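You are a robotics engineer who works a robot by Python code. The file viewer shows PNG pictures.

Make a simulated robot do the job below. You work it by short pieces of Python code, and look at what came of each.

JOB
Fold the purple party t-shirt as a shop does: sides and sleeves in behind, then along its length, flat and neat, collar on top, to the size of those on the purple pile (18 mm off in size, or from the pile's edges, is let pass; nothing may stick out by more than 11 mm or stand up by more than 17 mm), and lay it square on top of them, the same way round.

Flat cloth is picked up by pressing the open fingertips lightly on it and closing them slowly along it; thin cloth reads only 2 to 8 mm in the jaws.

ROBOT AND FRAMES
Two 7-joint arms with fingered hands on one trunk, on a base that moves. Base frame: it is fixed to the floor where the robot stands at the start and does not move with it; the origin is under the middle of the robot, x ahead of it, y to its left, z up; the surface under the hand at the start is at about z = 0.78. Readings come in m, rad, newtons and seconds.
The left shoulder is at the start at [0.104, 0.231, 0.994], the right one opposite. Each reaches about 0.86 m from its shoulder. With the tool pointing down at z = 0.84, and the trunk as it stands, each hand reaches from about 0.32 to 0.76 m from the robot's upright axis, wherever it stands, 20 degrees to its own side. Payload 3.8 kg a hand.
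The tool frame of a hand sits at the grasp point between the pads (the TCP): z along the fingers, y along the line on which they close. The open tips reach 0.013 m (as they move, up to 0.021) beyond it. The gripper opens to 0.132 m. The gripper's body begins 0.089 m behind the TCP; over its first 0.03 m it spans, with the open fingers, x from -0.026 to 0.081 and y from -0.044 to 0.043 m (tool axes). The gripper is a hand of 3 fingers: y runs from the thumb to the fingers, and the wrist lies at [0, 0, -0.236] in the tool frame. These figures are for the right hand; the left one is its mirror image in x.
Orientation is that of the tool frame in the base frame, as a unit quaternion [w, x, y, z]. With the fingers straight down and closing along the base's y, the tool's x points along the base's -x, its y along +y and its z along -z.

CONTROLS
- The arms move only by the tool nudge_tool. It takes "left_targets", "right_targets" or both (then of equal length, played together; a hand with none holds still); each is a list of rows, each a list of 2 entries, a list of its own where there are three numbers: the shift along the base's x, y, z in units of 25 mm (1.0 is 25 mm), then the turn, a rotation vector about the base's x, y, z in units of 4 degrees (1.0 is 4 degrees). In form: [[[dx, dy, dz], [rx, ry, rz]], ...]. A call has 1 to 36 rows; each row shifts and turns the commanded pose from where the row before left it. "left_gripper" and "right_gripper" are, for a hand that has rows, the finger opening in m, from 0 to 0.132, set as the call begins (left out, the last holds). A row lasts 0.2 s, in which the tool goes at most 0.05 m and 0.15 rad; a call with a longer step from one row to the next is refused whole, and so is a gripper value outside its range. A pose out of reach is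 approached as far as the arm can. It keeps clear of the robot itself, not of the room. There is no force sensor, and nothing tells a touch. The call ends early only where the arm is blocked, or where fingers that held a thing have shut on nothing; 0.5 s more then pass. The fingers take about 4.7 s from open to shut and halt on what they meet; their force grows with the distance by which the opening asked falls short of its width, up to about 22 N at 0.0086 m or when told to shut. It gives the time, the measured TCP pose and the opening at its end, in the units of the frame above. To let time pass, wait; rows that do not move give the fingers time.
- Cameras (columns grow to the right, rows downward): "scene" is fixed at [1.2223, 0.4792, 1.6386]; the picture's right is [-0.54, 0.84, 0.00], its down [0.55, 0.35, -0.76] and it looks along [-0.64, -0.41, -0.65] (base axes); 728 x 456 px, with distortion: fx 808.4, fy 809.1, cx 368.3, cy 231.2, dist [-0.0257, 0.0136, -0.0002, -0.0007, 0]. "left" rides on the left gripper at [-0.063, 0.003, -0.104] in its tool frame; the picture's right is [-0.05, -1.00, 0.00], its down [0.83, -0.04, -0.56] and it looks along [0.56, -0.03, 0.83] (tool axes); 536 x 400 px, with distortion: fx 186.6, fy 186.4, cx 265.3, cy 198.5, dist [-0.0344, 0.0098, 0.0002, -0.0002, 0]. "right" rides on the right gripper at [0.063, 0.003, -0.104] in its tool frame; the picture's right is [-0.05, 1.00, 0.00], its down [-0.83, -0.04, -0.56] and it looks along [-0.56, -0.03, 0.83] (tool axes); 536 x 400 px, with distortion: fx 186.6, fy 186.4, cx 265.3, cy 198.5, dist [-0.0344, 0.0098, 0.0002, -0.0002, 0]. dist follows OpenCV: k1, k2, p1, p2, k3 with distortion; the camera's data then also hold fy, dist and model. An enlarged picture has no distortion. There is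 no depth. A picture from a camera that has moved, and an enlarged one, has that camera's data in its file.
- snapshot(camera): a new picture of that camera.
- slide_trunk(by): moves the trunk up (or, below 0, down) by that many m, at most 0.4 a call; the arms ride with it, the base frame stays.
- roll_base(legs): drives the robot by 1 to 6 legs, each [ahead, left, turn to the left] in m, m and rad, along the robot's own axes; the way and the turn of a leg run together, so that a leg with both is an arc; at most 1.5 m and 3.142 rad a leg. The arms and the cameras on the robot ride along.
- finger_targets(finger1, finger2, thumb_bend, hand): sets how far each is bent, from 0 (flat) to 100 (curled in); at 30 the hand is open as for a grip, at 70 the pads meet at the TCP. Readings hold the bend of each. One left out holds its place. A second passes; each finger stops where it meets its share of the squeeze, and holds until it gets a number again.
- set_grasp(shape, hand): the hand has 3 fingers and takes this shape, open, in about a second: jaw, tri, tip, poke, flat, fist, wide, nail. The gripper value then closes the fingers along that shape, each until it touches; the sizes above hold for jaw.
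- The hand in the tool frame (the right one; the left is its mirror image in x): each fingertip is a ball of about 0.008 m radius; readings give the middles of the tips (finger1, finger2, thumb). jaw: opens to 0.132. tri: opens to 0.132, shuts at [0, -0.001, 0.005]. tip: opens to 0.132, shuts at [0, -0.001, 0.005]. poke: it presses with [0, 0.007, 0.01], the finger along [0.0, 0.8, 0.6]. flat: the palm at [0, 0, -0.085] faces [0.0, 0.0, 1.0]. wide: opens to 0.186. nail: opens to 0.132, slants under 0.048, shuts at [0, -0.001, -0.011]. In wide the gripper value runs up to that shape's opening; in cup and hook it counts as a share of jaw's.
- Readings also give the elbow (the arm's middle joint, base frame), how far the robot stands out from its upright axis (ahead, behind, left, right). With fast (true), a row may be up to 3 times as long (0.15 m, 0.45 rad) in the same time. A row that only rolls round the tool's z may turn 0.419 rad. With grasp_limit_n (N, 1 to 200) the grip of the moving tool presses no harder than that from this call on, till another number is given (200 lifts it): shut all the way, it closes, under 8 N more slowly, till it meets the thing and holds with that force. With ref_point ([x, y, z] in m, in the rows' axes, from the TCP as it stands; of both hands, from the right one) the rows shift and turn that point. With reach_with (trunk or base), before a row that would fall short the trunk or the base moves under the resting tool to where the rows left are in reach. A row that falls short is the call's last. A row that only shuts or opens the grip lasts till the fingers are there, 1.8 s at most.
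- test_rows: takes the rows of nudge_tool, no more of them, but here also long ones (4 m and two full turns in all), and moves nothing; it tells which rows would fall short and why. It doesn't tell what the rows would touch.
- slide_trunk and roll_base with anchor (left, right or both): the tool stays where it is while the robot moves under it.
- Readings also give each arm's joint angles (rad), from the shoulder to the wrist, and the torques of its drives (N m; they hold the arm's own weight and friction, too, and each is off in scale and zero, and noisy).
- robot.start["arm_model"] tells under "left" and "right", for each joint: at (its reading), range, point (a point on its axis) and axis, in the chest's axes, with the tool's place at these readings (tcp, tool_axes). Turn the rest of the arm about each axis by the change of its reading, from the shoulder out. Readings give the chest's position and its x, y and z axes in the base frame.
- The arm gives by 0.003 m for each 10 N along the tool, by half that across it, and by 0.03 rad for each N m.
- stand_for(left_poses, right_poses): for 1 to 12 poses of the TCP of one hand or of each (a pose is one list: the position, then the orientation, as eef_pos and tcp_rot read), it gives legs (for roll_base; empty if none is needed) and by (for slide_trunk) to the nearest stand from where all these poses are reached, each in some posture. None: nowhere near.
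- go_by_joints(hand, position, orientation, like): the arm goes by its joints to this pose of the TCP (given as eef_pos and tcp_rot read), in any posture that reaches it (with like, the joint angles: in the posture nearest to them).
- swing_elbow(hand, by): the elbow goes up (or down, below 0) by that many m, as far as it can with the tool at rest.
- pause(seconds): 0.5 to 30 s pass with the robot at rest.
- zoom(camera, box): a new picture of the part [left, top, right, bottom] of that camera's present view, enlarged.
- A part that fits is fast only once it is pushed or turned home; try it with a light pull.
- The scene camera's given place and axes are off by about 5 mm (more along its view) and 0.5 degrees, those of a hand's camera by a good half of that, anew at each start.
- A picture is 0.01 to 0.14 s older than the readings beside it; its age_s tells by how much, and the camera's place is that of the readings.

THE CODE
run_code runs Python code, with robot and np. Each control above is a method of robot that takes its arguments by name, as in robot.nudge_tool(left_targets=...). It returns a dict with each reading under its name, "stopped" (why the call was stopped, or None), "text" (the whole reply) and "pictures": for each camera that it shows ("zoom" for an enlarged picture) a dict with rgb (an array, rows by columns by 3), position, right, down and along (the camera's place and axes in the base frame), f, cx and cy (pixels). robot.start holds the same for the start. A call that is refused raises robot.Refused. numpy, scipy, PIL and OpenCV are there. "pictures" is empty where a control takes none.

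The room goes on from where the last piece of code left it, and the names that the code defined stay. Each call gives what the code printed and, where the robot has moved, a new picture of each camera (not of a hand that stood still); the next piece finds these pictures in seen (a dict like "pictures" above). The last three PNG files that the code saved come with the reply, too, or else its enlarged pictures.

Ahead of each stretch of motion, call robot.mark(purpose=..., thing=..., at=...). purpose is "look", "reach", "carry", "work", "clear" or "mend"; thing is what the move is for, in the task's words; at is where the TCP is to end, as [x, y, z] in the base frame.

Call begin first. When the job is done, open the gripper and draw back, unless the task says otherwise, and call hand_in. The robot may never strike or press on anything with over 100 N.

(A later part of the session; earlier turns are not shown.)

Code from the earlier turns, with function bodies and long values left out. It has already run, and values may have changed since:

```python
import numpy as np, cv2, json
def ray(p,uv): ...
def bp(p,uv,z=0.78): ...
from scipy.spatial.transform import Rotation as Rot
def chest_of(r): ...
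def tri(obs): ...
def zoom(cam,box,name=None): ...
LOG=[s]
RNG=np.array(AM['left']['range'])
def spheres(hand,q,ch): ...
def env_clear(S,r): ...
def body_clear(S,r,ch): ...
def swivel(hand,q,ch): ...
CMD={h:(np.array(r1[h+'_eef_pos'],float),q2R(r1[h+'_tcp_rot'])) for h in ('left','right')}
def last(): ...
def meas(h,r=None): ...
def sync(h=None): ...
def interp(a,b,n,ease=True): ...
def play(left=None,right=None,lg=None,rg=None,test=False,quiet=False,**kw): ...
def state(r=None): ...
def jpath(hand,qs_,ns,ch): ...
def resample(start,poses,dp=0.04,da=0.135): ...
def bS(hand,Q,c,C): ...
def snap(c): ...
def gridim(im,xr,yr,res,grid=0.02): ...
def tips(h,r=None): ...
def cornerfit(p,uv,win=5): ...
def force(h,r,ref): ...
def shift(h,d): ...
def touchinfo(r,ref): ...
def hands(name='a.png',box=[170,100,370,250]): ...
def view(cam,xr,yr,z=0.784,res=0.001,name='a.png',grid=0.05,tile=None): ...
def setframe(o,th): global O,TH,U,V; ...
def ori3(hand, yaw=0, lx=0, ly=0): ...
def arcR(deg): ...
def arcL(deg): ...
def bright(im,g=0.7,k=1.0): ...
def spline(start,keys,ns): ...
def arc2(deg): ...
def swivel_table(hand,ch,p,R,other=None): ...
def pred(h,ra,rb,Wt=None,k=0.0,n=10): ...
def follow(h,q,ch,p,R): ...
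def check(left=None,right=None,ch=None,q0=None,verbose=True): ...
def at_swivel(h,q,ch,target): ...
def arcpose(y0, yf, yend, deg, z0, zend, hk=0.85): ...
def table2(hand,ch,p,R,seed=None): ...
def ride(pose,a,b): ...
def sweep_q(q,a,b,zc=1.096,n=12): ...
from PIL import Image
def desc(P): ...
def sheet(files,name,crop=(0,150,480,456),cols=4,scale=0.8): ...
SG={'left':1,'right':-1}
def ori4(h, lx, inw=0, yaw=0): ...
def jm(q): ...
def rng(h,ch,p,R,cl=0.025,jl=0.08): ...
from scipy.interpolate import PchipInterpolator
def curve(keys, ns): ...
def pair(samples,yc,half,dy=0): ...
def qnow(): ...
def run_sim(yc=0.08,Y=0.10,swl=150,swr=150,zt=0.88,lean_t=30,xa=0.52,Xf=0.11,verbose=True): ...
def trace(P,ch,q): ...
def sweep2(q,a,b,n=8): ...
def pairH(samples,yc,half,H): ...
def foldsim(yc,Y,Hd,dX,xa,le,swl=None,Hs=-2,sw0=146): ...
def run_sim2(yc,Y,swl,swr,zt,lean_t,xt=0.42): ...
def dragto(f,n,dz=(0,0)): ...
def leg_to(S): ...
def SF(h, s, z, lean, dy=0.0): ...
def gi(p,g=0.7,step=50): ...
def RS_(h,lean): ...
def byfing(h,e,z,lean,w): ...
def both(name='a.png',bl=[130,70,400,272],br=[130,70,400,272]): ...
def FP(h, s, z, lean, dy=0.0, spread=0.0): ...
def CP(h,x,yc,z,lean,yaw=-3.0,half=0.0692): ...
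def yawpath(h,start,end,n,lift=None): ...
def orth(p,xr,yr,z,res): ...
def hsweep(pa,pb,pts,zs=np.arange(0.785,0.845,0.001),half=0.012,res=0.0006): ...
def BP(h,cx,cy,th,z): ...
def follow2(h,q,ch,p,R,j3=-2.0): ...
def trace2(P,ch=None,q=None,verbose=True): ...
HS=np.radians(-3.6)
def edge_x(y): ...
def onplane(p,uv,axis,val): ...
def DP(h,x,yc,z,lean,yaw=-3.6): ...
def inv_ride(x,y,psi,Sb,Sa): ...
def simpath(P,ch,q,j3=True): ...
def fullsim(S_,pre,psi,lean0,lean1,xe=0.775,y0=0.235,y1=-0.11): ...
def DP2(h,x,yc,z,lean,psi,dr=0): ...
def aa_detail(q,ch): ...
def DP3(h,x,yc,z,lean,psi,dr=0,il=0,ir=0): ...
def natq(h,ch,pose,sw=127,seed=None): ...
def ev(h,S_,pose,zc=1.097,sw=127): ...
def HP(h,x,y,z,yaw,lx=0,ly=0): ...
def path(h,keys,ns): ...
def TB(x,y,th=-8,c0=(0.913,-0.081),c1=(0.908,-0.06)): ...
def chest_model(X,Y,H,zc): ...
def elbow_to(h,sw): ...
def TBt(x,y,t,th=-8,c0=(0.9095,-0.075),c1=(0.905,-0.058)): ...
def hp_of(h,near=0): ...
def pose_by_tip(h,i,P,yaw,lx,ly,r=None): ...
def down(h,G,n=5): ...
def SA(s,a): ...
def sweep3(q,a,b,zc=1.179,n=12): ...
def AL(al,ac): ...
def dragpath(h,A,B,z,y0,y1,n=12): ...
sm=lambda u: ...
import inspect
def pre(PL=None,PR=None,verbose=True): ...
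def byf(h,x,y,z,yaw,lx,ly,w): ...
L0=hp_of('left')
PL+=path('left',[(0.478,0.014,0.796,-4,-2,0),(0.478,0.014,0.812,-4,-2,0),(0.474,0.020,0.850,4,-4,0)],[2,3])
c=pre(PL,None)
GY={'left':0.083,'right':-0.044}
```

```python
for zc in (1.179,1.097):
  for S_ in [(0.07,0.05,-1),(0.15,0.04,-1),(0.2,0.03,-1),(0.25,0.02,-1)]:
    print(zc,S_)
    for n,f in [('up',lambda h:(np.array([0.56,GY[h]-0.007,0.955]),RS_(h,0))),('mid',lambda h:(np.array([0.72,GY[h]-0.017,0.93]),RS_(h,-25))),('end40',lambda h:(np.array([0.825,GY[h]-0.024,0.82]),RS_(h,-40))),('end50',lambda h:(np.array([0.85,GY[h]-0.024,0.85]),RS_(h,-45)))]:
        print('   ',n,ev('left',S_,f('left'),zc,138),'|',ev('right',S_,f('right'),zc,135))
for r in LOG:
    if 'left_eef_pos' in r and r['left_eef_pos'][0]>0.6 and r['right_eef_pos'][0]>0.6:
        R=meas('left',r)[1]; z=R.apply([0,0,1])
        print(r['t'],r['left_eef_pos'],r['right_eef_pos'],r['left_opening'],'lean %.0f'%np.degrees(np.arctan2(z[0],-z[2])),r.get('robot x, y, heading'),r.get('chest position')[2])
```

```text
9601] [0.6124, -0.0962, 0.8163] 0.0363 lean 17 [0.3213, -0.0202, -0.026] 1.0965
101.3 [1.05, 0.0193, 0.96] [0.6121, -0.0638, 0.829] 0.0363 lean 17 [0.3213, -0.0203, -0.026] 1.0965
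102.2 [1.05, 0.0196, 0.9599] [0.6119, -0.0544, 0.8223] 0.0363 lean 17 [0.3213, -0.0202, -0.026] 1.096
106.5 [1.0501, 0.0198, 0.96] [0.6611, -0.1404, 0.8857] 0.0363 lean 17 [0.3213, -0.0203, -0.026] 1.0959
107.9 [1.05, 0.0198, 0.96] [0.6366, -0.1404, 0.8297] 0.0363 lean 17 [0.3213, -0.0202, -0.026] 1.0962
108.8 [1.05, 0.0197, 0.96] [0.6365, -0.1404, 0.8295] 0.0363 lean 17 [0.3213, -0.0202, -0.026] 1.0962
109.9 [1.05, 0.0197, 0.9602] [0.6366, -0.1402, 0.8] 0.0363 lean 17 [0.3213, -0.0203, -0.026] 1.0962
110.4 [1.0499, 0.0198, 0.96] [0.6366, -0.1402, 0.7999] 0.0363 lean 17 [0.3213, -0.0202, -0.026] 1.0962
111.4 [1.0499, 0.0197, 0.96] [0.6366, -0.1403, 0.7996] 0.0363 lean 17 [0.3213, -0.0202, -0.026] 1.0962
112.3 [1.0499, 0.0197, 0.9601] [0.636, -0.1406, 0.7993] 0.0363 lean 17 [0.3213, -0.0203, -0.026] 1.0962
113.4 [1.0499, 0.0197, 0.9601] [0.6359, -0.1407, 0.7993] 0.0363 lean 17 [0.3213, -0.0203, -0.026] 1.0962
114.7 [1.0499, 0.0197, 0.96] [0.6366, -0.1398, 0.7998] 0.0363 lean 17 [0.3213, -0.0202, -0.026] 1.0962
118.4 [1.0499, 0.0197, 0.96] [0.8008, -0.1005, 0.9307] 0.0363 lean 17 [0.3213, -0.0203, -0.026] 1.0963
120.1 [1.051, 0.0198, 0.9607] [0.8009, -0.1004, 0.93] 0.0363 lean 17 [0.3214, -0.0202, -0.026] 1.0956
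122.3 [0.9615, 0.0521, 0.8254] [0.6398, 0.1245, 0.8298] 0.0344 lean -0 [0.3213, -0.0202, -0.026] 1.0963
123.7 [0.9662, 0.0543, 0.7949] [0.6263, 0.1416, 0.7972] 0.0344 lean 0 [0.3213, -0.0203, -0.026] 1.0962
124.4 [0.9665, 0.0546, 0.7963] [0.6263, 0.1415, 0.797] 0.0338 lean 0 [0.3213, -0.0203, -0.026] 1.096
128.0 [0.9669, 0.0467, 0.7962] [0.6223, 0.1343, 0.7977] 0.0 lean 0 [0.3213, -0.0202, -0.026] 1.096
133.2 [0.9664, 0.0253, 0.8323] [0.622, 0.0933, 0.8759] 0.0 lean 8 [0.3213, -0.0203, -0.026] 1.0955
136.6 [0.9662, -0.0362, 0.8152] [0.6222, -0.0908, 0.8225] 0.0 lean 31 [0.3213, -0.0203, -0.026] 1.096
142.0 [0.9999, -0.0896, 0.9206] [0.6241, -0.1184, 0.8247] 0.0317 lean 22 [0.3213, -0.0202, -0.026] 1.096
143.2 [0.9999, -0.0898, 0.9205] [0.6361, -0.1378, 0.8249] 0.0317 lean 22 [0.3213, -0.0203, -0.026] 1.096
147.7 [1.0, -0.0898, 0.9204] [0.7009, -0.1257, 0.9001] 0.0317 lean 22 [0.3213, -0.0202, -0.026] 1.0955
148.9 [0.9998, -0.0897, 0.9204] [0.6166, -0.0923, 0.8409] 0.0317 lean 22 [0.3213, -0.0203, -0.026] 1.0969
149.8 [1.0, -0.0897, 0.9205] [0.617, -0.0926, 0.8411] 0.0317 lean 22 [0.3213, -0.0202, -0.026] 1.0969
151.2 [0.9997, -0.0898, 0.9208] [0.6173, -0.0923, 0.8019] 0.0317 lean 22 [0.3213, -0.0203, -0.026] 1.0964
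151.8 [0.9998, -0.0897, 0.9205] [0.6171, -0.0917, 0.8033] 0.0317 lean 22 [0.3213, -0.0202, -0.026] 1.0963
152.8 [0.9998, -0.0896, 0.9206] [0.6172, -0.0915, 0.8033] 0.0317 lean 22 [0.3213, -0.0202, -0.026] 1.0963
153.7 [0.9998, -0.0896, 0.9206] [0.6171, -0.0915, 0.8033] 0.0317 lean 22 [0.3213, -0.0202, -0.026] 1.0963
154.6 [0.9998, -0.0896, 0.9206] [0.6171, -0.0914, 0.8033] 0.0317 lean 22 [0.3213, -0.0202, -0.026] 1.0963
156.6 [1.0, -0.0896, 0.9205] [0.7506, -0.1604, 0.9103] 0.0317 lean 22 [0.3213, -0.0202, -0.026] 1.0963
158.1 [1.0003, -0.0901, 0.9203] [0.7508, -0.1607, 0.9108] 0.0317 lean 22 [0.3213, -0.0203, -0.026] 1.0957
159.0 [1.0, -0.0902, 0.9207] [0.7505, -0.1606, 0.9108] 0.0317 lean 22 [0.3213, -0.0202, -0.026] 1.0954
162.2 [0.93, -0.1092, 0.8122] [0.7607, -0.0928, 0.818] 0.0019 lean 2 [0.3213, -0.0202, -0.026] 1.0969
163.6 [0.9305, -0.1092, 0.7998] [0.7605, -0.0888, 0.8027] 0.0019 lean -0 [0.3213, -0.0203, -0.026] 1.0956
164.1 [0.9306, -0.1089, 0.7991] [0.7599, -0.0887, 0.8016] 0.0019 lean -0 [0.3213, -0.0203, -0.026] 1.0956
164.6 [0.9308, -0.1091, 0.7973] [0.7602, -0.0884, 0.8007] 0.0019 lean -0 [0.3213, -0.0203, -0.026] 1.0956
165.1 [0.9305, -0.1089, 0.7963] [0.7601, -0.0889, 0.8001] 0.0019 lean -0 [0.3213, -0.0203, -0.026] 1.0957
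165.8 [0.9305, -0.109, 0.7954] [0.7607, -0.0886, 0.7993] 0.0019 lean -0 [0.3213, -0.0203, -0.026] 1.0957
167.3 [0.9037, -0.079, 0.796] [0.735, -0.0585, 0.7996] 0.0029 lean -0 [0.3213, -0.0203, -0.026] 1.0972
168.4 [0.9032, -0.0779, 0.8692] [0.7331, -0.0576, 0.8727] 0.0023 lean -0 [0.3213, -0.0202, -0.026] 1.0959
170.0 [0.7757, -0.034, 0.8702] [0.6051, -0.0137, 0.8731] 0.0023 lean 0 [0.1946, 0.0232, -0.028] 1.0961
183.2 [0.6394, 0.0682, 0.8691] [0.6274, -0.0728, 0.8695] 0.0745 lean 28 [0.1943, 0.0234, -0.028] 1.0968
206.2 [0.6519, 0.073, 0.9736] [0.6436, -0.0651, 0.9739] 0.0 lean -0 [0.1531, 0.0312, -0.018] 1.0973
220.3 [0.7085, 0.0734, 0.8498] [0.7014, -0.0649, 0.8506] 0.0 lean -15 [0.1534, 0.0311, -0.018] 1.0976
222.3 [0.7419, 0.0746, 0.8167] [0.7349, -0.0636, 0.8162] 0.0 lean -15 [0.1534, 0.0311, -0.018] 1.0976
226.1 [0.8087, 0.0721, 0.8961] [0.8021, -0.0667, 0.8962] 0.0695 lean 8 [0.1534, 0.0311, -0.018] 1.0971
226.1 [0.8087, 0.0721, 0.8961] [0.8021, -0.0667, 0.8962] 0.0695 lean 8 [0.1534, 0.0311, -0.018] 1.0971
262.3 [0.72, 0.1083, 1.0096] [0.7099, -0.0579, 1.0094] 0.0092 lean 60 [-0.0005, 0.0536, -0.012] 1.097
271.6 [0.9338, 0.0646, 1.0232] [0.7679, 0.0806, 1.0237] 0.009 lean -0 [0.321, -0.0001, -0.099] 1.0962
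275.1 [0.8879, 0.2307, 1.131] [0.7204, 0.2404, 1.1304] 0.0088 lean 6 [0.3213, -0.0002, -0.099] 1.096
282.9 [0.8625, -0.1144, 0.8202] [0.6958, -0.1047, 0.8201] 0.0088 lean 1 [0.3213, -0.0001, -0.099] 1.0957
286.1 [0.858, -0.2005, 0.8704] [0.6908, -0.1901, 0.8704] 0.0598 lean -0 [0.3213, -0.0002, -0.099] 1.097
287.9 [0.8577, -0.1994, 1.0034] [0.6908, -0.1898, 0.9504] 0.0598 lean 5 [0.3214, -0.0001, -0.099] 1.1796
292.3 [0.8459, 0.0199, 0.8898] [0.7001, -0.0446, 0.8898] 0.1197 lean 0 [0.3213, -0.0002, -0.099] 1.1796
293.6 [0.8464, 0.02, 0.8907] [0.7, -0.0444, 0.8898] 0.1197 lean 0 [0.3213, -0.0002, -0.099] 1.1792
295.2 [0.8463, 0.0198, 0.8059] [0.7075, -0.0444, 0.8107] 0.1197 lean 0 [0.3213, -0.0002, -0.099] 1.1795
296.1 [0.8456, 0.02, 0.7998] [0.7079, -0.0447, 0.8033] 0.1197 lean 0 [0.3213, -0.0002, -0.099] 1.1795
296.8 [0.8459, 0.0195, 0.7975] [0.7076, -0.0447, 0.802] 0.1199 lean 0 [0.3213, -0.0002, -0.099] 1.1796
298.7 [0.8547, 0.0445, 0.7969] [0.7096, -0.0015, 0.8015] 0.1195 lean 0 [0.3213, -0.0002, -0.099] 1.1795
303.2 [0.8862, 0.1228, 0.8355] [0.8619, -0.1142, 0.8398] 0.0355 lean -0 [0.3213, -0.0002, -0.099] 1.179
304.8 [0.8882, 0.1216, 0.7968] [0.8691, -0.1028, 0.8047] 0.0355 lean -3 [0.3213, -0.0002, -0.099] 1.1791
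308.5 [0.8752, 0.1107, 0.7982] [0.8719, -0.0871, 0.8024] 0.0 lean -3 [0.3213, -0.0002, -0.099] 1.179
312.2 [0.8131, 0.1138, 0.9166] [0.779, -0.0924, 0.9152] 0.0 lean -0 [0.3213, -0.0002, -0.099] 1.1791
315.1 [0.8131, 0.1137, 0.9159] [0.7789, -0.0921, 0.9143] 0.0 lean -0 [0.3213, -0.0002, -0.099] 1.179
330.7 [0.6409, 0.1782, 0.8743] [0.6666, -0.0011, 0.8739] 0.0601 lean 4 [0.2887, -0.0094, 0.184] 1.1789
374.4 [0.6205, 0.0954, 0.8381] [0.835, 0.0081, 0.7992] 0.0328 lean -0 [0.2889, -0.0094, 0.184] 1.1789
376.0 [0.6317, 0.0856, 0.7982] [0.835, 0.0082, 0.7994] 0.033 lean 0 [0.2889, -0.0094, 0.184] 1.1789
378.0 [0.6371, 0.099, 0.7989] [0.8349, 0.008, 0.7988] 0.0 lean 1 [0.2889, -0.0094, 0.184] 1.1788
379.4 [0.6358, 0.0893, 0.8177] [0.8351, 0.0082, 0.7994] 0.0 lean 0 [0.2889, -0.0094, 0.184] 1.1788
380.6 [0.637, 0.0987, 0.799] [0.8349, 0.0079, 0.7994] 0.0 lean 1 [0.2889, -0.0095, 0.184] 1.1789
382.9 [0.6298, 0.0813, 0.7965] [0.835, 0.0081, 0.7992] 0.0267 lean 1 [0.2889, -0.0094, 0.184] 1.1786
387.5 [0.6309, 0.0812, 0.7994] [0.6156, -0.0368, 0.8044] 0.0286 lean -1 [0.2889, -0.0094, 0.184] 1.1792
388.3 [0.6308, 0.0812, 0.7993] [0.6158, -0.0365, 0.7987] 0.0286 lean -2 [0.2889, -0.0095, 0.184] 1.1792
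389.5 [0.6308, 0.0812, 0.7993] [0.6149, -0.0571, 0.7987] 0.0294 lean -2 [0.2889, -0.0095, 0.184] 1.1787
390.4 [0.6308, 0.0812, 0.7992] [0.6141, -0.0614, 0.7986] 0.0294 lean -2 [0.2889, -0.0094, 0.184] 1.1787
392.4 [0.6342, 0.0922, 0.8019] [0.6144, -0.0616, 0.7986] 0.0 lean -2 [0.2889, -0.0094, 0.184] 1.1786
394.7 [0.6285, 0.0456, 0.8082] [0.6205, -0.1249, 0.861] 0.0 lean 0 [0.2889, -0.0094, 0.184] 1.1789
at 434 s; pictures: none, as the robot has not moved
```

```python
for zc in (1.179,):
  for S_ in [(0.02,0.055,-1),(0.15,0.04,-1),(0.2,0.03,-1),(0.25,0.02,-1),(0.3,0.0,-1)]:
    print(zc,S_)
    for n,f in [('up',lambda h:(np.array([0.56,GY[h]-0.007,0.955]),RS_(h,15))),('mid',lambda h:(np.array([0.72,GY[h]-0.017,0.93]),RS_(h,0))),('end15',lambda h:(np.array([0.83,GY[h]-0.024,0.82]),RS_(h,-15))),('end30',lambda h:(np.array([0.83,GY[h]-0.024,0.82]),RS_(h,-30)))]:
        print('   ',n,ev('left',S_,f('left'),zc,138),'|',ev('right',S_,f('right'),zc,135))
for r in LOG:
    if 'left_eef_pos' in r and 183<r['t']<235:
        R=meas('left',r)[1]; z=R.apply([0,0,1])
        print(r['t'],r['left_eef_pos'],r['right_eef_pos'],r['left_opening'],'lean %.0f'%np.degrees(np.arctan2(z[0],-z[2])),r.get('robot x, y, heading'))
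```

```text
1.179 (0.02, 0.055, -1)
    up 0.139lid17 b0.13 j4 1.48 sw137 | 0.067door6 b0.15 j4 1.58 sw134
    mid X | X
    end15 X | X
    end30 X | X
1.179 (0.15, 0.04, -1)
    up 0.139lid17 b0.14 j4 2.03 sw138 | 0.062door5 b0.16 j4 2.09 sw135
    mid 0.109lidhandle7 b0.11 j4 0.93 sw137 | 0.092door0 b0.13 j4 1.05 sw134
    end15 X | X
    end30 X | X
1.179 (0.2, 0.03, -1)
    up 0.139lid17 b0.10 j4 2.22 sw138 | 0.072door3 b0.11 j4 2.25 sw135
    mid 0.116lidhandle7 b0.13 j4 1.29 sw137 | 0.084door0 b0.14 j4 1.35 sw135
    end15 X | X
    end30 X | X
1.179 (0.25, 0.02, -1)
    up 0.139lid17 b0.06 j4 2.39 sw138 | 0.077door0 b0.06 j4 2.38 sw135
    mid 0.123lid2 b0.14 j4 1.56 sw137 | 0.076door0 b0.15 j4 1.59 sw134
    end15 X | X
    end30 X | X
1.179 (0.3, 0.0, -1)
    up X | 0.059door0 b0.01 j4 2.47 sw136
    mid 0.115lid1 b0.15 j4 1.82 sw137 | 0.058door0 b0.15 j4 1.77 sw134
    end15 0.067lidhandle4 b0.09 j4 0.63 sw137 | 0.055door0 b0.09 j4 0.58 sw134
    end30 X | X
183.2 [0.6394, 0.0682, 0.8691] [0.6274, -0.0728, 0.8695] 0.0745 lean 28 [0.1943, 0.0234, -0.028]
185.1 [0.4444, 0.1037, 0.8697] [0.434, -0.0372, 0.8698] 0.0745 lean 28 [0.0008, 0.0556, -0.015]
187.6 [0.4675, 0.0989, 0.7877] [0.4578, -0.036, 0.7881] 0.0884 lean 48 [0.0004, 0.0557, -0.015]
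189.9 [0.4898, 0.096, 0.8414] [0.48, -0.0356, 0.8414] 0.0884 lean 48 [0.0004, 0.0557, -0.015]
192.9 [0.4771, 0.0967, 0.8101] [0.467, -0.035, 0.811] 0.0267 lean 14 [0.0004, 0.0557, -0.015]
195.1 [0.4713, 0.0977, 0.8065] [0.4625, -0.0344, 0.8068] 0.0 lean 2 [0.0004, 0.0557, -0.015]
196.4 [0.4714, 0.0973, 0.8069] [0.4623, -0.0344, 0.8071] 0.0 lean 2 [0.0004, 0.0557, -0.015]
197.6 [0.4718, 0.098, 0.8069] [0.462, -0.0341, 0.8068] 0.0 lean 2 [0.0004, 0.0557, -0.015]
200.8 [0.4812, 0.0997, 1.0294] [0.4715, -0.0386, 1.0295] 0.0 lean 8 [0.0004, 0.0557, -0.015]
204.1 [0.4991, 0.1003, 0.9747] [0.4911, -0.0383, 0.9746] 0.0 lean 0 [0.0005, 0.0557, -0.015]
206.2 [0.6519, 0.073, 0.9736] [0.6436, -0.0651, 0.9739] 0.0 lean -0 [0.1531, 0.0312, -0.018]
212.1 [0.4505, 0.0813, 0.9376] [0.4427, -0.0569, 0.9376] 0.0 lean -20 [0.1534, 0.0311, -0.018]
215.3 [0.598, 0.0473, 0.957] [0.5917, -0.0912, 0.9569] 0.0 lean -3 [0.1535, 0.0311, -0.018]
217.5 [0.5984, 0.0477, 0.9572] [0.5914, -0.091, 0.9568] 0.0 lean -3 [0.1534, 0.0311, -0.018]
220.3 [0.7085, 0.0734, 0.8498] [0.7014, -0.0649, 0.8506] 0.0 lean -15 [0.1534, 0.0311, -0.018]
222.3 [0.7419, 0.0746, 0.8167] [0.7349, -0.0636, 0.8162] 0.0 lean -15 [0.1534, 0.0311, -0.018]
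226.1 [0.8087, 0.0721, 0.8961] [0.8021, -0.0667, 0.8962] 0.0695 lean 8 [0.1534, 0.0311, -0.018]
226.1 [0.8087, 0.0721, 0.8961] [0.8021, -0.0667, 0.8962] 0.0695 lean 8 [0.1534, 0.0311, -0.018]
229.4 [0.7447, -0.0163, 0.8352] [0.5888, -0.0093, 0.8354] 0.0853 lean 0 [0.1534, 0.0311, -0.018]
230.8 [0.7454, -0.0159, 0.8069] [0.5888, -0.0092, 0.8086] 0.0853 lean 0 [0.1534, 0.0311, -0.018]
231.4 [0.7449, -0.0162, 0.8031] [0.5887, -0.0091, 0.8056] 0.0855 lean 0 [0.1534, 0.0311, -0.018]
233.9 [0.7231, 0.0277, 0.802] [0.5861, -0.0448, 0.8038] 0.0867 lean 0 [0.1534, 0.0311, -0.018]
at 434 s; pictures: none, as the robot has not moved
```

```python
a=last()['robot x, y, heading']; b=(0.02,0.055,np.radians(-1))
print(sweep3(qnow(),a,b), leg_to(b))
ch=chest_model(*b,1.179)
st={h:ride(CMD[h],a,b) for h in SG}; print({h:st[h][0].round(3) for h in SG})
def slerp_path(keys,ns):
    # keys: poses; smooth position through keys, orientation by rotation vectors relative to the first
    R0=keys[0][1]; rows=[]; prev=np.zeros(3)
    from scipy.spatial.transform import RotationSpline
    t=np.r_[0,np.cumsum(ns)]; P=PchipInterpolator(t,np.array([k[0] for k in keys]))
    from scipy.spatial.transform import Slerp
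    s=Slerp(t,Rot.concatenate([k[1] for k in keys]))
    return [(P(i),s([i])[0]) for i in range(1,t[-1]+1)]
P={}
for h in SG:
    g=byfing(h,-0.066,0.785,45,0.095)
    mid=((st[h][0]+g[0])/2+[0,SG[h]*0.012,0.018 if h=='right' else 0.012],interp(st[h],g,2,False)[0][1])
    P[h]=slerp_path([st[h],mid,g],[7,7])
q,i=simpath(P,ch,qnow(),False); print(i,[round(swivel(h,q[h],ch)) for h in SG],q)
print([ (np.degrees((P[h][-1][1]*st[h][1].inv()).magnitude())) for h in SG])
```

```text
{'left': (0.111, 'lidhandle6'), 'right': (0.027, 'door6')} [-0.19241462764506007, 0.05837626130464924, -0.1374532925199433]
{'left': array([0.278, 0.033, 0.85 ]), 'right': array([ 0.559, -0.062,  0.915])}
{'L': (0.056, 'lid6@13'), 'R': (-0.007, 'door6@7'), 'body': 0.044, 'aa': 0.035, 'em': {'left': 0, 'right': 0}, 'j7': 2.32} [106, 110] {'left': array([ 1.53844002,  0.52036318, -1.88858662,  2.15840449, -2.74438405,  1.55043365,  2.21584071]), 'right': array([ 1.54714481,  0.61864244, -1.96093428,  2.24954109, -2.76574885,  1.58021945,  2.31611646])}
[np.float64(100.23556706857887), np.float64(69.74560422826454)]
at 434 s; pictures: none, as the robot has not moved
```

```python
ch0=chest_of(last())
for swl,swr in [(127,135),(135,142),(140,148),(145,155)]:
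    q0={'left':natq('left',ch0,meas('left'),swl,seed=qnow()['left']+1e-9),'right':natq('right',ch0,meas('right'),swr,seed=qnow()['right']+1e-9)}
    q,i=simpath(P,ch,q0,False); print(swl,swr,q0['right'].round(2),sweep3(q0,a,b),'\n   ',i,[round(swivel(h,q[h],ch)) for h in SG],q['left'].round(2),q['right'].round(2))
print(RNG)
```

```text
127 135 [ 2.03  0.73 -2.12  1.48 -1.04  0.83 -0.15] {'left': (0.111, 'lidhandle6'), 'right': (0.054, 'door6')} 
    {'L': (0.056, 'lid6@13'), 'R': (0.038, 'door6@8'), 'body': 0.044, 'aa': 0.035, 'em': {'left': 0, 'right': 0}, 'j7': 2.5} [106, 122] [ 1.54  0.52 -1.89  2.16 -2.74  1.55  2.22] [ 1.71  0.53 -2.12  2.24 -2.7   1.5   2.5 ]
135 142 [ 2.09  0.69 -2.23  1.48 -0.91  0.76 -0.22] {'left': (0.13, 'table16'), 'right': (0.067, 'door0')} 
    {'L': (0.061, 'lid6@13'), 'R': (0.038, 'door6@8'), 'body': 0.044, 'aa': 0.035, 'em': {'left': 0, 'right': 0}, 'j7': 2.5} [112, 122] [ 1.62  0.49 -1.96  2.16 -2.71  1.51  2.31] [ 1.71  0.53 -2.12  2.24 -2.7   1.5   2.5 ]
140 148 [ 2.15  0.64 -2.34  1.47 -0.77  0.71 -0.3 ] {'left': (0.13, 'table16'), 'right': (0.068, 'door0')} 
    {'L': (0.067, 'lid6@13'), 'R': (0.038, 'door6@8'), 'body': 0.044, 'aa': 0.035, 'em': {'left': 0, 'right': 0}, 'j7': 2.5} [115, 122] [ 1.67  0.47 -2.01  2.16 -2.69  1.49  2.36] [ 1.71  0.53 -2.12  2.24 -2.7   1.5   2.5 ]
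145 155 [ 2.2   0.58 -2.45  1.47 -0.61  0.65 -0.4 ] {'left': (0.13, 'table16'), 'right': (0.068, 'door0')} 
    {'L': (0.071, 'lid6@13'), 'R': (0.038, 'door6@8'), 'body': 0.044, 'aa': 0.035, 'em': {'left': 0, 'right': 0}, 'j7': 2.5} [117, 122] [ 1.69  0.45 -2.03  2.15 -2.68  1.47  2.39] [ 1.71  0.53 -2.12  2.24 -2.7   1.5   2.5 ]
[[-1.15192  2.96706]
 [-0.40143  2.56563]
 [-2.56563  2.56563]
 [ 0.03491  2.51327]
 [-2.86234  2.86234]
 [-2.00713  2.00713]
 [-3.00197  3.00197]]
at 434 s; pictures: none, as the robot has not moved
```

```python
robot.mark(purpose='reach',thing='purple t-shirt hem',at=[0.42,0.02,0.82])
r=robot.swing_elbow(hand='right',by=elbow_to('right',138)); LOG.append(r); sync(); state()
a=last()['robot x, y, heading']; sw=sweep3(qnow(),a,b); print(sw)
assert min(sw['left'][0],sw['right'][0])>0.03
r=robot.roll_base(legs=[leg_to(b)]); LOG.append(r); sync(); print(r['stopped'],r['robot x, y, heading']); state()
P={}
for h in SG:
    g=byfing(h,-0.066,0.785,45,0.095); s=CMD[h]
    mid=((s[0]+g[0])/2+[0,SG[h]*0.014,0.018 if h=='right' else 0.012],interp(s,g,2,False)[0][1])
    P[h]=slerp_path([s,mid,g],[7,7])
c=pre(P['left'],P['right'])
```

```text
right elbow by 0.038 [ 2.05  0.72 -2.15  1.48 -1.    0.81 -0.17]
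left sw 127 (0.107, 'lidhandle6') body 0.064 err mm [0. 0. 0.] deg [0. 0. 0.]
right sw 137 (0.068, 'door0') body 0.156 err mm [0. 0. 0.] deg [0. 0. 0.]
arm-arm 0.157
{'left': (0.111, 'lidhandle6'), 'right': (0.059, 'door6')}
None [0.0188, 0.0563, -0.022]
left sw 127 (0.16, 'lid7') body 0.063 err mm [0. 0. 0.] deg [0. 0. 0.]
right sw 137 (0.057, 'door6') body 0.156 err mm [0. 0. 0.] deg [0. 0. 0.]
arm-arm 0.158
step [0.016 0.125] every row is in reach 
  {'L': (0.051, 'lid6@13'), 'R': (0.033, 'door6@8'), 'body': 0.039, 'aa': 0.035, 'em': {'left': 0, 'right': 0}, 'j7': 2.5} [105, 121] 
  [ 1.54  0.52 -1.89  2.18 -2.75  1.57  2.22] [ 1.71  0.52 -2.11  2.25 -2.7   1.52  2.5 ]
at 437 s; pictures: scene, right, left
```

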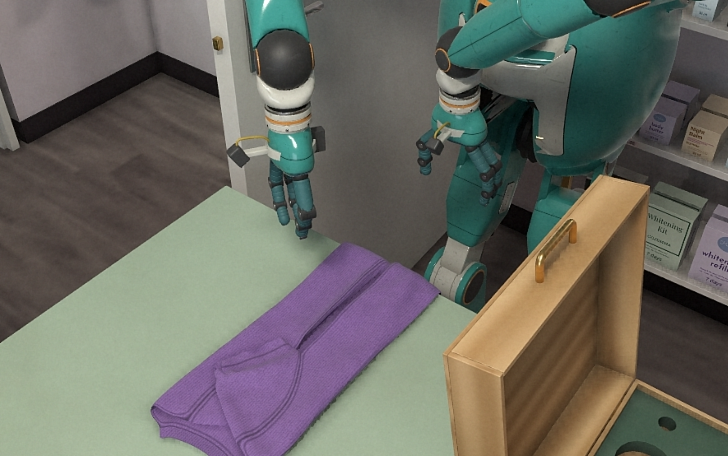

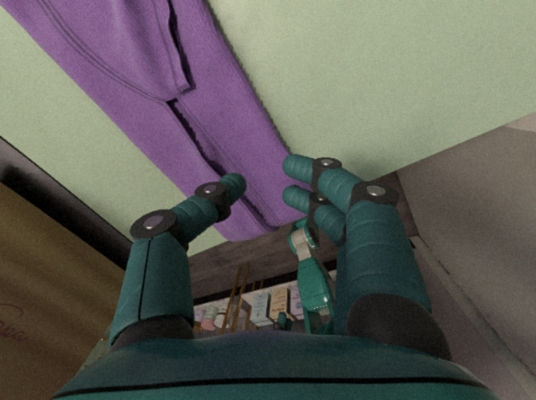

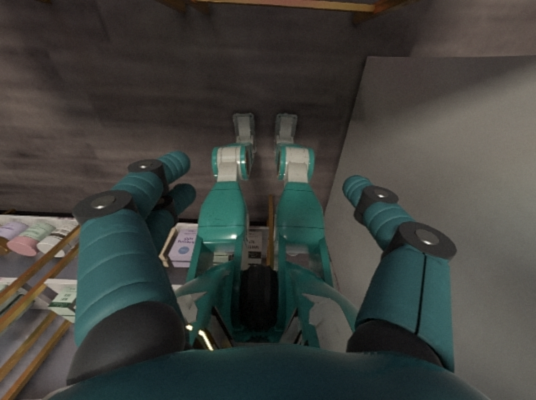

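```python
if c['ok'] and c['clr']>0.02:
    r=play(P['left'],P['right'],lg=0.095,rg=0.095,quiet=True); state(); print(r['left_joint angles'],r['right_joint angles'])
    for h,n in (('left','a.png'),('right','b.png')):
        Image.fromarray(snap(h)['rgb']).resize((1072,800),Image.LANCZOS).save(n)
```

```text
left sw 104 (0.051, 'lid6') body 0.041 err mm [-0.9  0.2  0.5] deg [ 0.  -0.4 -0.3]
right sw 113 (0.059, 'door6') body 0.044 err mm [-0.7 -0.1  0.5] deg [ 0.3 -0.1 -0.1]
arm-arm 0.036
[1.524, 0.529, -1.881, 2.182, -2.766, 1.58, 2.21] [1.606, 0.585, -2.014, 2.26, -2.745, 1.576, 2.393]
at 441 s; pictures: scene, right, left, a.png, b.png
```

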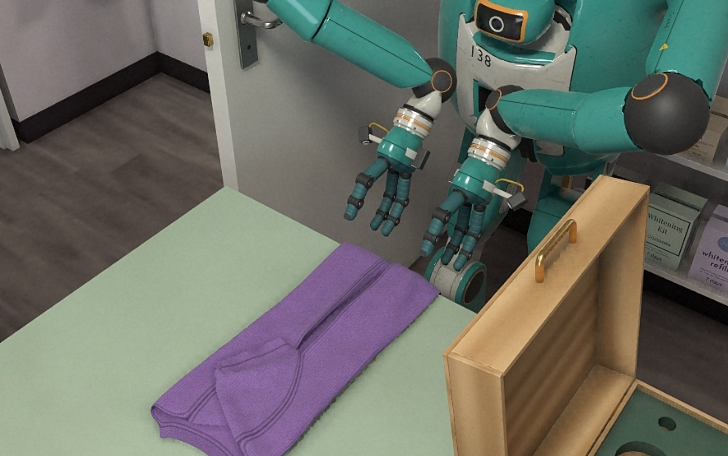

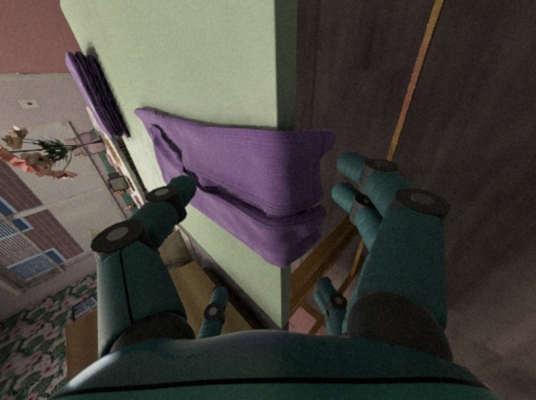

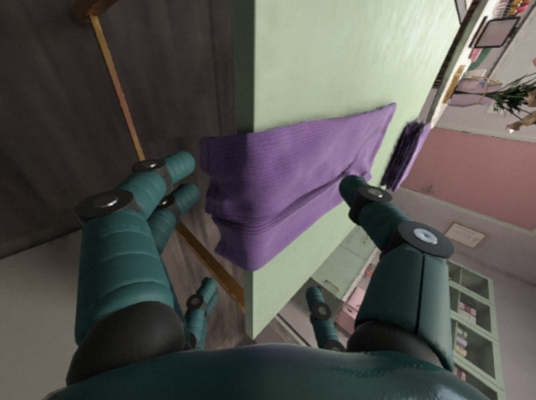

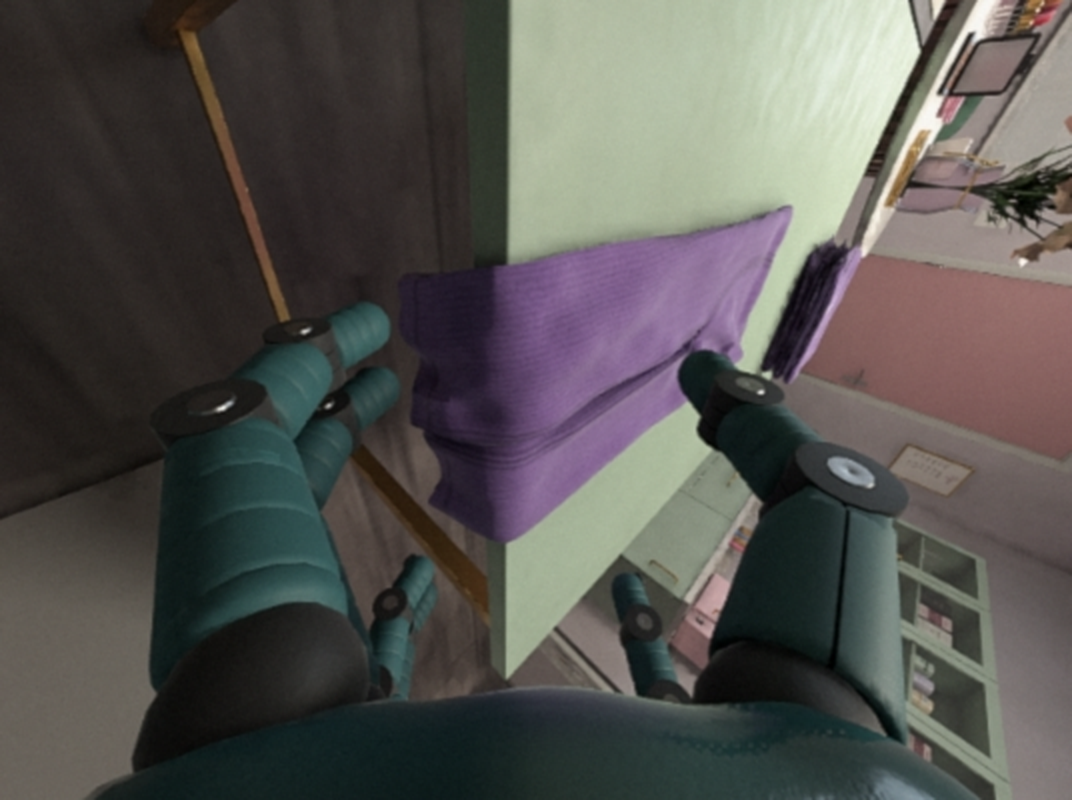

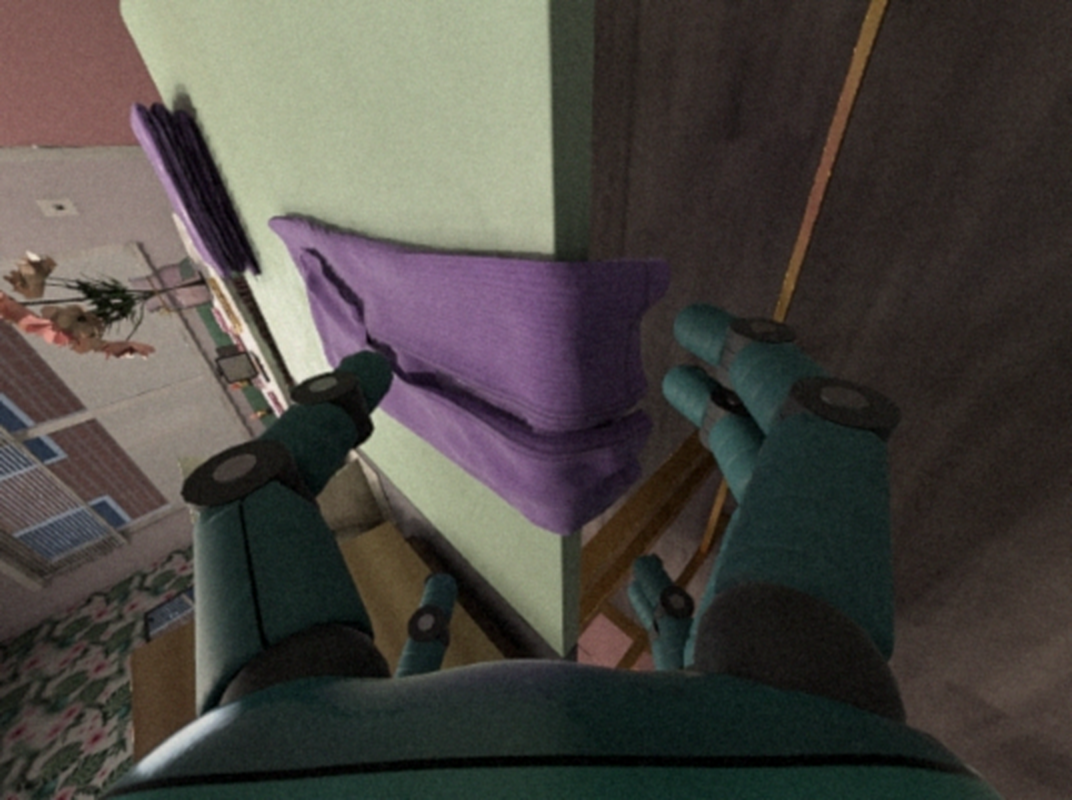

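```python
pl=zoom('left',[180,120,290,290]); pr=zoom('right',[250,110,360,280])
for p,n in ((pl,'a.png'),(pr,'b.png')):
    im=np.clip((p['rgb']/255.)**0.65*255,0,255).astype(np.uint8); Image.fromarray(im).resize((1072,792),Image.LANCZOS).save(n)
sl=snap('left'); sr=snap('right'); sr2=dict(sr); sr2['position']=np.array(sr['position'])-[0,0.011,0]
for n,a_,b_ in [('+y corner',(400,277),(632,482)),('R seam',(412,422),(652,420)),('L seam',(426,435),(643,400)),('-y corner',(430,500),(668,263)),('+y edge',(505,265),(570,533)),('-y edge',(505,542),(560,261))]:
    X,e=tri([(sl,np.array(a_)/2),(sr2,np.array(b_)/2)]); print(n,X.round(4),e,'e',round(X[0]-edge_x(X[1]),4))
```

```text
+y corner [0.435  0.09   0.7211] [0.0005, 0.0005] e -0.0157
R seam [0.4152 0.0162 0.7385] [0.0003, 0.0003] e -0.0308
L seam [0.4208 0.0039 0.7403] [0.0004, 0.0004] e -0.0245
-y corner [ 0.4194 -0.0672  0.7268] [0.0003, 0.0003] e -0.0214
+y edge [0.4509 0.1047 0.7783] [0.0029, 0.0029] e -0.0007
-y edge [ 0.4387 -0.0785  0.7837] [0.0015, 0.0015] e -0.0014
at 441 s; pictures: a.png, b.png
```

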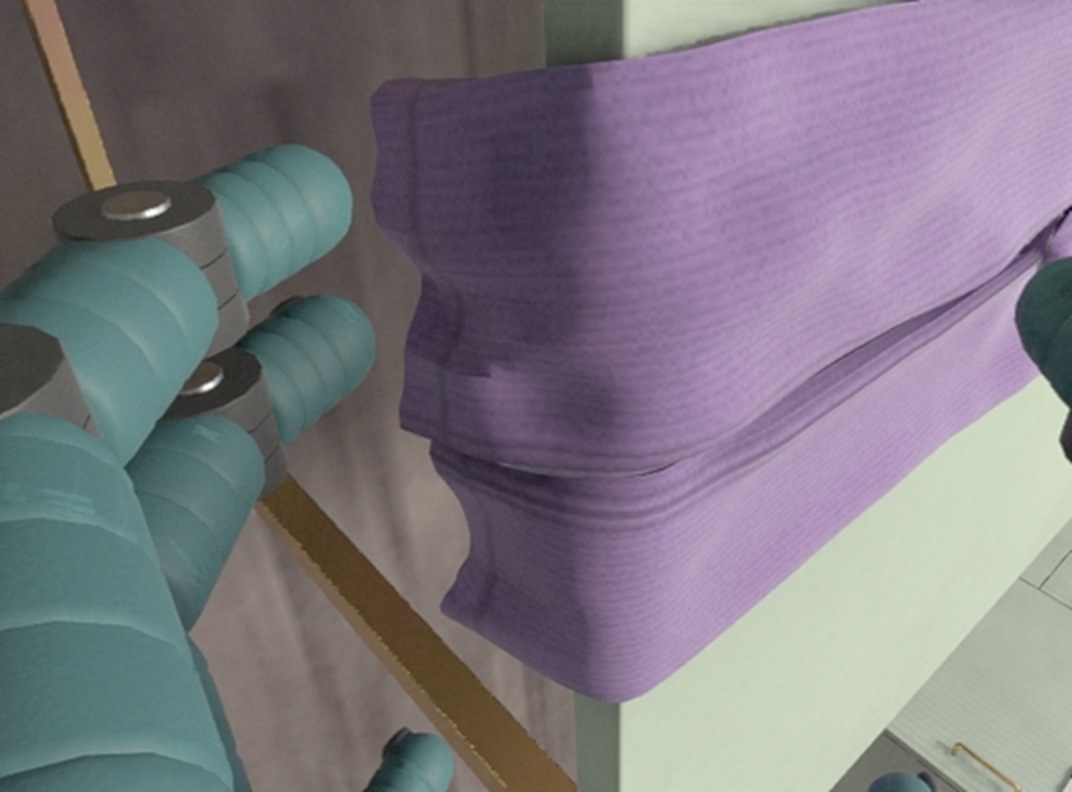

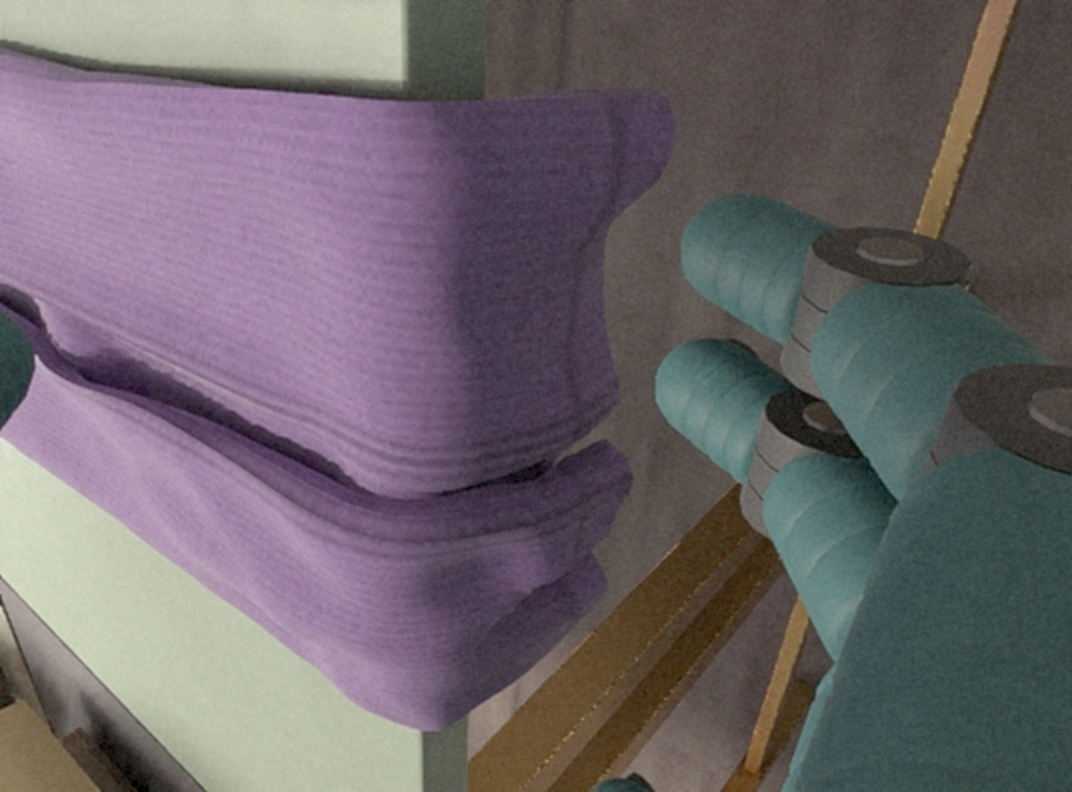

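```python
print('left own',bp(sl,[np.array((509,265))/2,np.array((511,100))/2,np.array((507,600))/2],0.7815).round(4))
print('right own',bp(sr,[np.array((555,261))/2,np.array((552,100))/2,np.array((562,600))/2],0.7815).round(4))
def atx(p,uv,x):
    d=ray(p,[np.array(uv)])[0]; return (p['position']+d*(x-p['position'][0])/d[0]).round(4)
print(atx(sl,(200,138.5),0.435),atx(sr,(334,131.5),0.4194))
ch=chest_of(last())
for h in SG:
    for sw in (125,135):
        q=natq(h,ch,byfing(h,0.01,0.697,55,0.132),sw,seed=qnow()[h]+1e-9); print(h,sw,q.round(2),env_clear(*spheres(h,q,ch)),body_clear(*spheres(h,q,ch),ch))
```

```text
left own [[ 0.4541  0.1047  0.7815]
 [ 0.4573  0.1601  0.7815]
 [ 0.4404 -0.1687  0.7815]]
right own [[ 0.4414 -0.0669  0.7815]
 [ 0.4377 -0.1206  0.7815]
 [ 0.4582  0.2034  0.7815]]
[0.435  0.0897 0.7198] [ 0.4194 -0.056   0.7261]
left 125 [ 1.64  0.29 -2.25  1.78 -2.86  1.35  2.54] (0.005, 'table16') 0.099
left 135 [ 1.68  0.24 -2.3   1.78 -2.83  1.33  2.61] (0.005, 'table16') 0.093
right 125 [ 1.65  0.35 -2.33  1.87 -2.86  1.39  2.66] (0.006, 'table16') 0.11
right 135 [ 1.65  0.35 -2.33  1.87 -2.86  1.39  2.66] (0.006, 'table16') 0.11
at 441 s; pictures: none, as the robot has not moved
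```

```python
INW=10
def RS_(h,lean): return ori4(h,lean,INW,np.degrees(HS))
GY={'left':0.076,'right':-0.038}; EX={'left':0.4523,'right':0.4432}
for h in SG:
    for lean in (50,53):
      for sw in (115,130):
        q=natq(h,ch,byfing(h,0.008,0.697,lean,0.132),sw,seed=qnow()[h]+1e-9); print(h,lean,sw,q.round(2),round(swivel(h,q,ch)),env_clear(*spheres(h,q,ch)),body_clear(*spheres(h,q,ch),ch))
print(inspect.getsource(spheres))
```

```text
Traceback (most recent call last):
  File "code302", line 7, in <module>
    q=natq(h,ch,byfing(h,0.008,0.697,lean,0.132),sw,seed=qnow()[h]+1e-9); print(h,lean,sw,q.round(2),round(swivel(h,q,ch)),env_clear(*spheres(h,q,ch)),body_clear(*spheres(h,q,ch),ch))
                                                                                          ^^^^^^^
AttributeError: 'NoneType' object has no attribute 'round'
at 441 s; pictures: none, as the robot has not moved
```

```python
for INW in (-10,-5,0,5):
  for h in SG:
    for lean in (48,53):
      for sw in (130,):
        q=natq(h,ch,byfing(h,0.008,0.697,lean,0.132),sw,seed=qnow()[h]+1e-9)
        if q is None: print(INW,h,lean,'X'); continue
        print(INW,h,lean,sw,q.round(2),round(swivel(h,q,ch)),env_clear(*spheres(h,q,ch)),body_clear(*spheres(h,q,ch),ch))
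```

```text
-10 left 48 130 [ 1.69  0.19 -2.19  1.64 -2.52  1.29  2.39] 130 (0.001, 'table16') 0.084
-10 left 53 130 [ 1.67  0.16 -2.22  1.66 -2.58  1.38  2.47] 130 (0.002, 'table16') 0.078
-10 right 48 130 [ 1.66  0.31 -2.21  1.75 -2.55  1.35  2.46] 130 (0.002, 'table16') 0.102
-10 right 53 130 [ 1.65  0.27 -2.24  1.76 -2.61  1.45  2.53] 130 (0.004, 'table16') 0.097
-5 left 48 130 [ 1.68  0.25 -2.2   1.7  -2.63  1.24  2.42] 130 (0.002, 'table16') 0.093
-5 left 53 130 [ 1.66  0.22 -2.22  1.72 -2.7   1.35  2.49] 129 (0.004, 'table16') 0.089
-5 right 48 130 [ 1.64  0.37 -2.21  1.8  -2.68  1.31  2.47] 129 (0.003, 'table16') 0.113
-5 right 53 130 [ 1.62  0.34 -2.23  1.82 -2.74  1.42  2.53] 129 (0.005, 'table16') 0.108
0 left 48 130 [ 1.66  0.32 -2.19  1.75 -2.75  1.2   2.43] 129 (0.002, 'table16') 0.105
0 left 53 130 [ 1.65  0.28 -2.23  1.77 -2.82  1.3   2.52] 130 (0.004, 'table16') 0.098
0 right 48 130 [ 1.64  0.43 -2.22  1.85 -2.79  1.26  2.5 ] 130 (0.003, 'table16') 0.121
0 right 53 130 [ 1.61  0.39 -2.25  1.86 -2.86  1.37  2.56] 130 (0.005, 'table16') 0.116
5 left 48 130 [ 1.67  0.35 -2.24  1.78 -2.86  1.13  2.51] 132 (0.002, 'table16') 0.11
5 left 53 130 [ 1.79  0.18 -2.44  1.79 -2.86  1.19  2.79] 148 (0.004, 'table16') 0.084
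5 right 48 130 [ 1.78  0.33 -2.44  1.87 -2.86  1.14  2.78] 147 (0.003, 'table16') 0.108
5 right 53 130 [ 1.82  0.19 -2.56  1.88 -2.86  1.24  2.96] 157 (0.005, 'table16') 0.087
at 441 s; pictures: none, as the robot has not moved
```

```python
INW=0
for h in ('left','right'):
    r=robot.swing_elbow(hand=h,by=elbow_to(h,133)); LOG.append(r)
sync(); state()
def fpath(keys,ns):
    K=curve(keys,ns); return {h:[byfing(h,*k) for k in K] for h in SG}
P=fpath([(-0.066,0.785,45,0.095),(-0.062,0.722,49,0.128),(-0.040,0.699,50,0.132),(0.008,0.697,50,0.132)],[6,3,4])
c=pre(P['left'],P['right'])
if c['ok']:
    robot.mark(purpose='reach',thing='purple t-shirt hem',at=list((P['left'][-1][0]+P['right'][-1][0])/2))
    r=play(P['left'],P['right'],lg=0.132,rg=0.132,quiet=True); state(); print(tips('left'),tips('right'))
    for h,n in (('left','a.png'),('right','b.png')):
        im=np.clip((snap(h)['rgb']/255.)**0.7*255,0,255).astype(np.uint8); Image.fromarray(im).resize((1072,800),Image.LANCZOS).save(n)
```

```text
left elbow by 0.093 [ 1.89  0.33 -2.21  2.17 -2.62  1.38  2.63]
right elbow by 0.061 [ 1.85  0.42 -2.25  2.25 -2.65  1.43  2.68]
left sw 133 (0.111, 'table16') body 0.042 err mm [0. 0. 0.] deg [0. 0. 0.]
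right sw 134 (0.101, 'door0') body 0.044 err mm [0. 0. 0.] deg [0. 0. 0.]
arm-arm 0.035
step [0.014 0.015] every row is in reach 
  {'L': (0.003, 'table16@12'), 'R': (0.004, 'table16@12'), 'body': 0.045, 'aa': 0.022, 'em': {'left': 0, 'right': 0}, 'j7': 2.73} [137, 140] 
  [ 1.73  0.24 -2.3   1.75 -2.74  1.2   2.58] [ 1.72  0.33 -2.35  1.85 -2.77  1.25  2.66]
left sw 133 (0.003, 'table16') body 0.097 err mm [-0.8  0.6 -0.2] deg [0.3 0.1 0.1]
right sw 131 (0.005, 'table16') body 0.118 err mm [-0.9  0.  -0. ] deg [-0.   0.4  0.1]
arm-arm 0.022
[[0.46009422 0.08759318 0.69662149]
 [0.45893701 0.0639194  0.6966766 ]
 [0.55409681 0.06987317 0.81079165]] [[ 0.44933479 -0.0496584   0.6968966 ]
 [ 0.45091028 -0.02631107  0.69687872]
 [ 0.54602929 -0.04403344  0.8114813 ]]
at 447 s; pictures: scene, right, left, a.png, b.png
```

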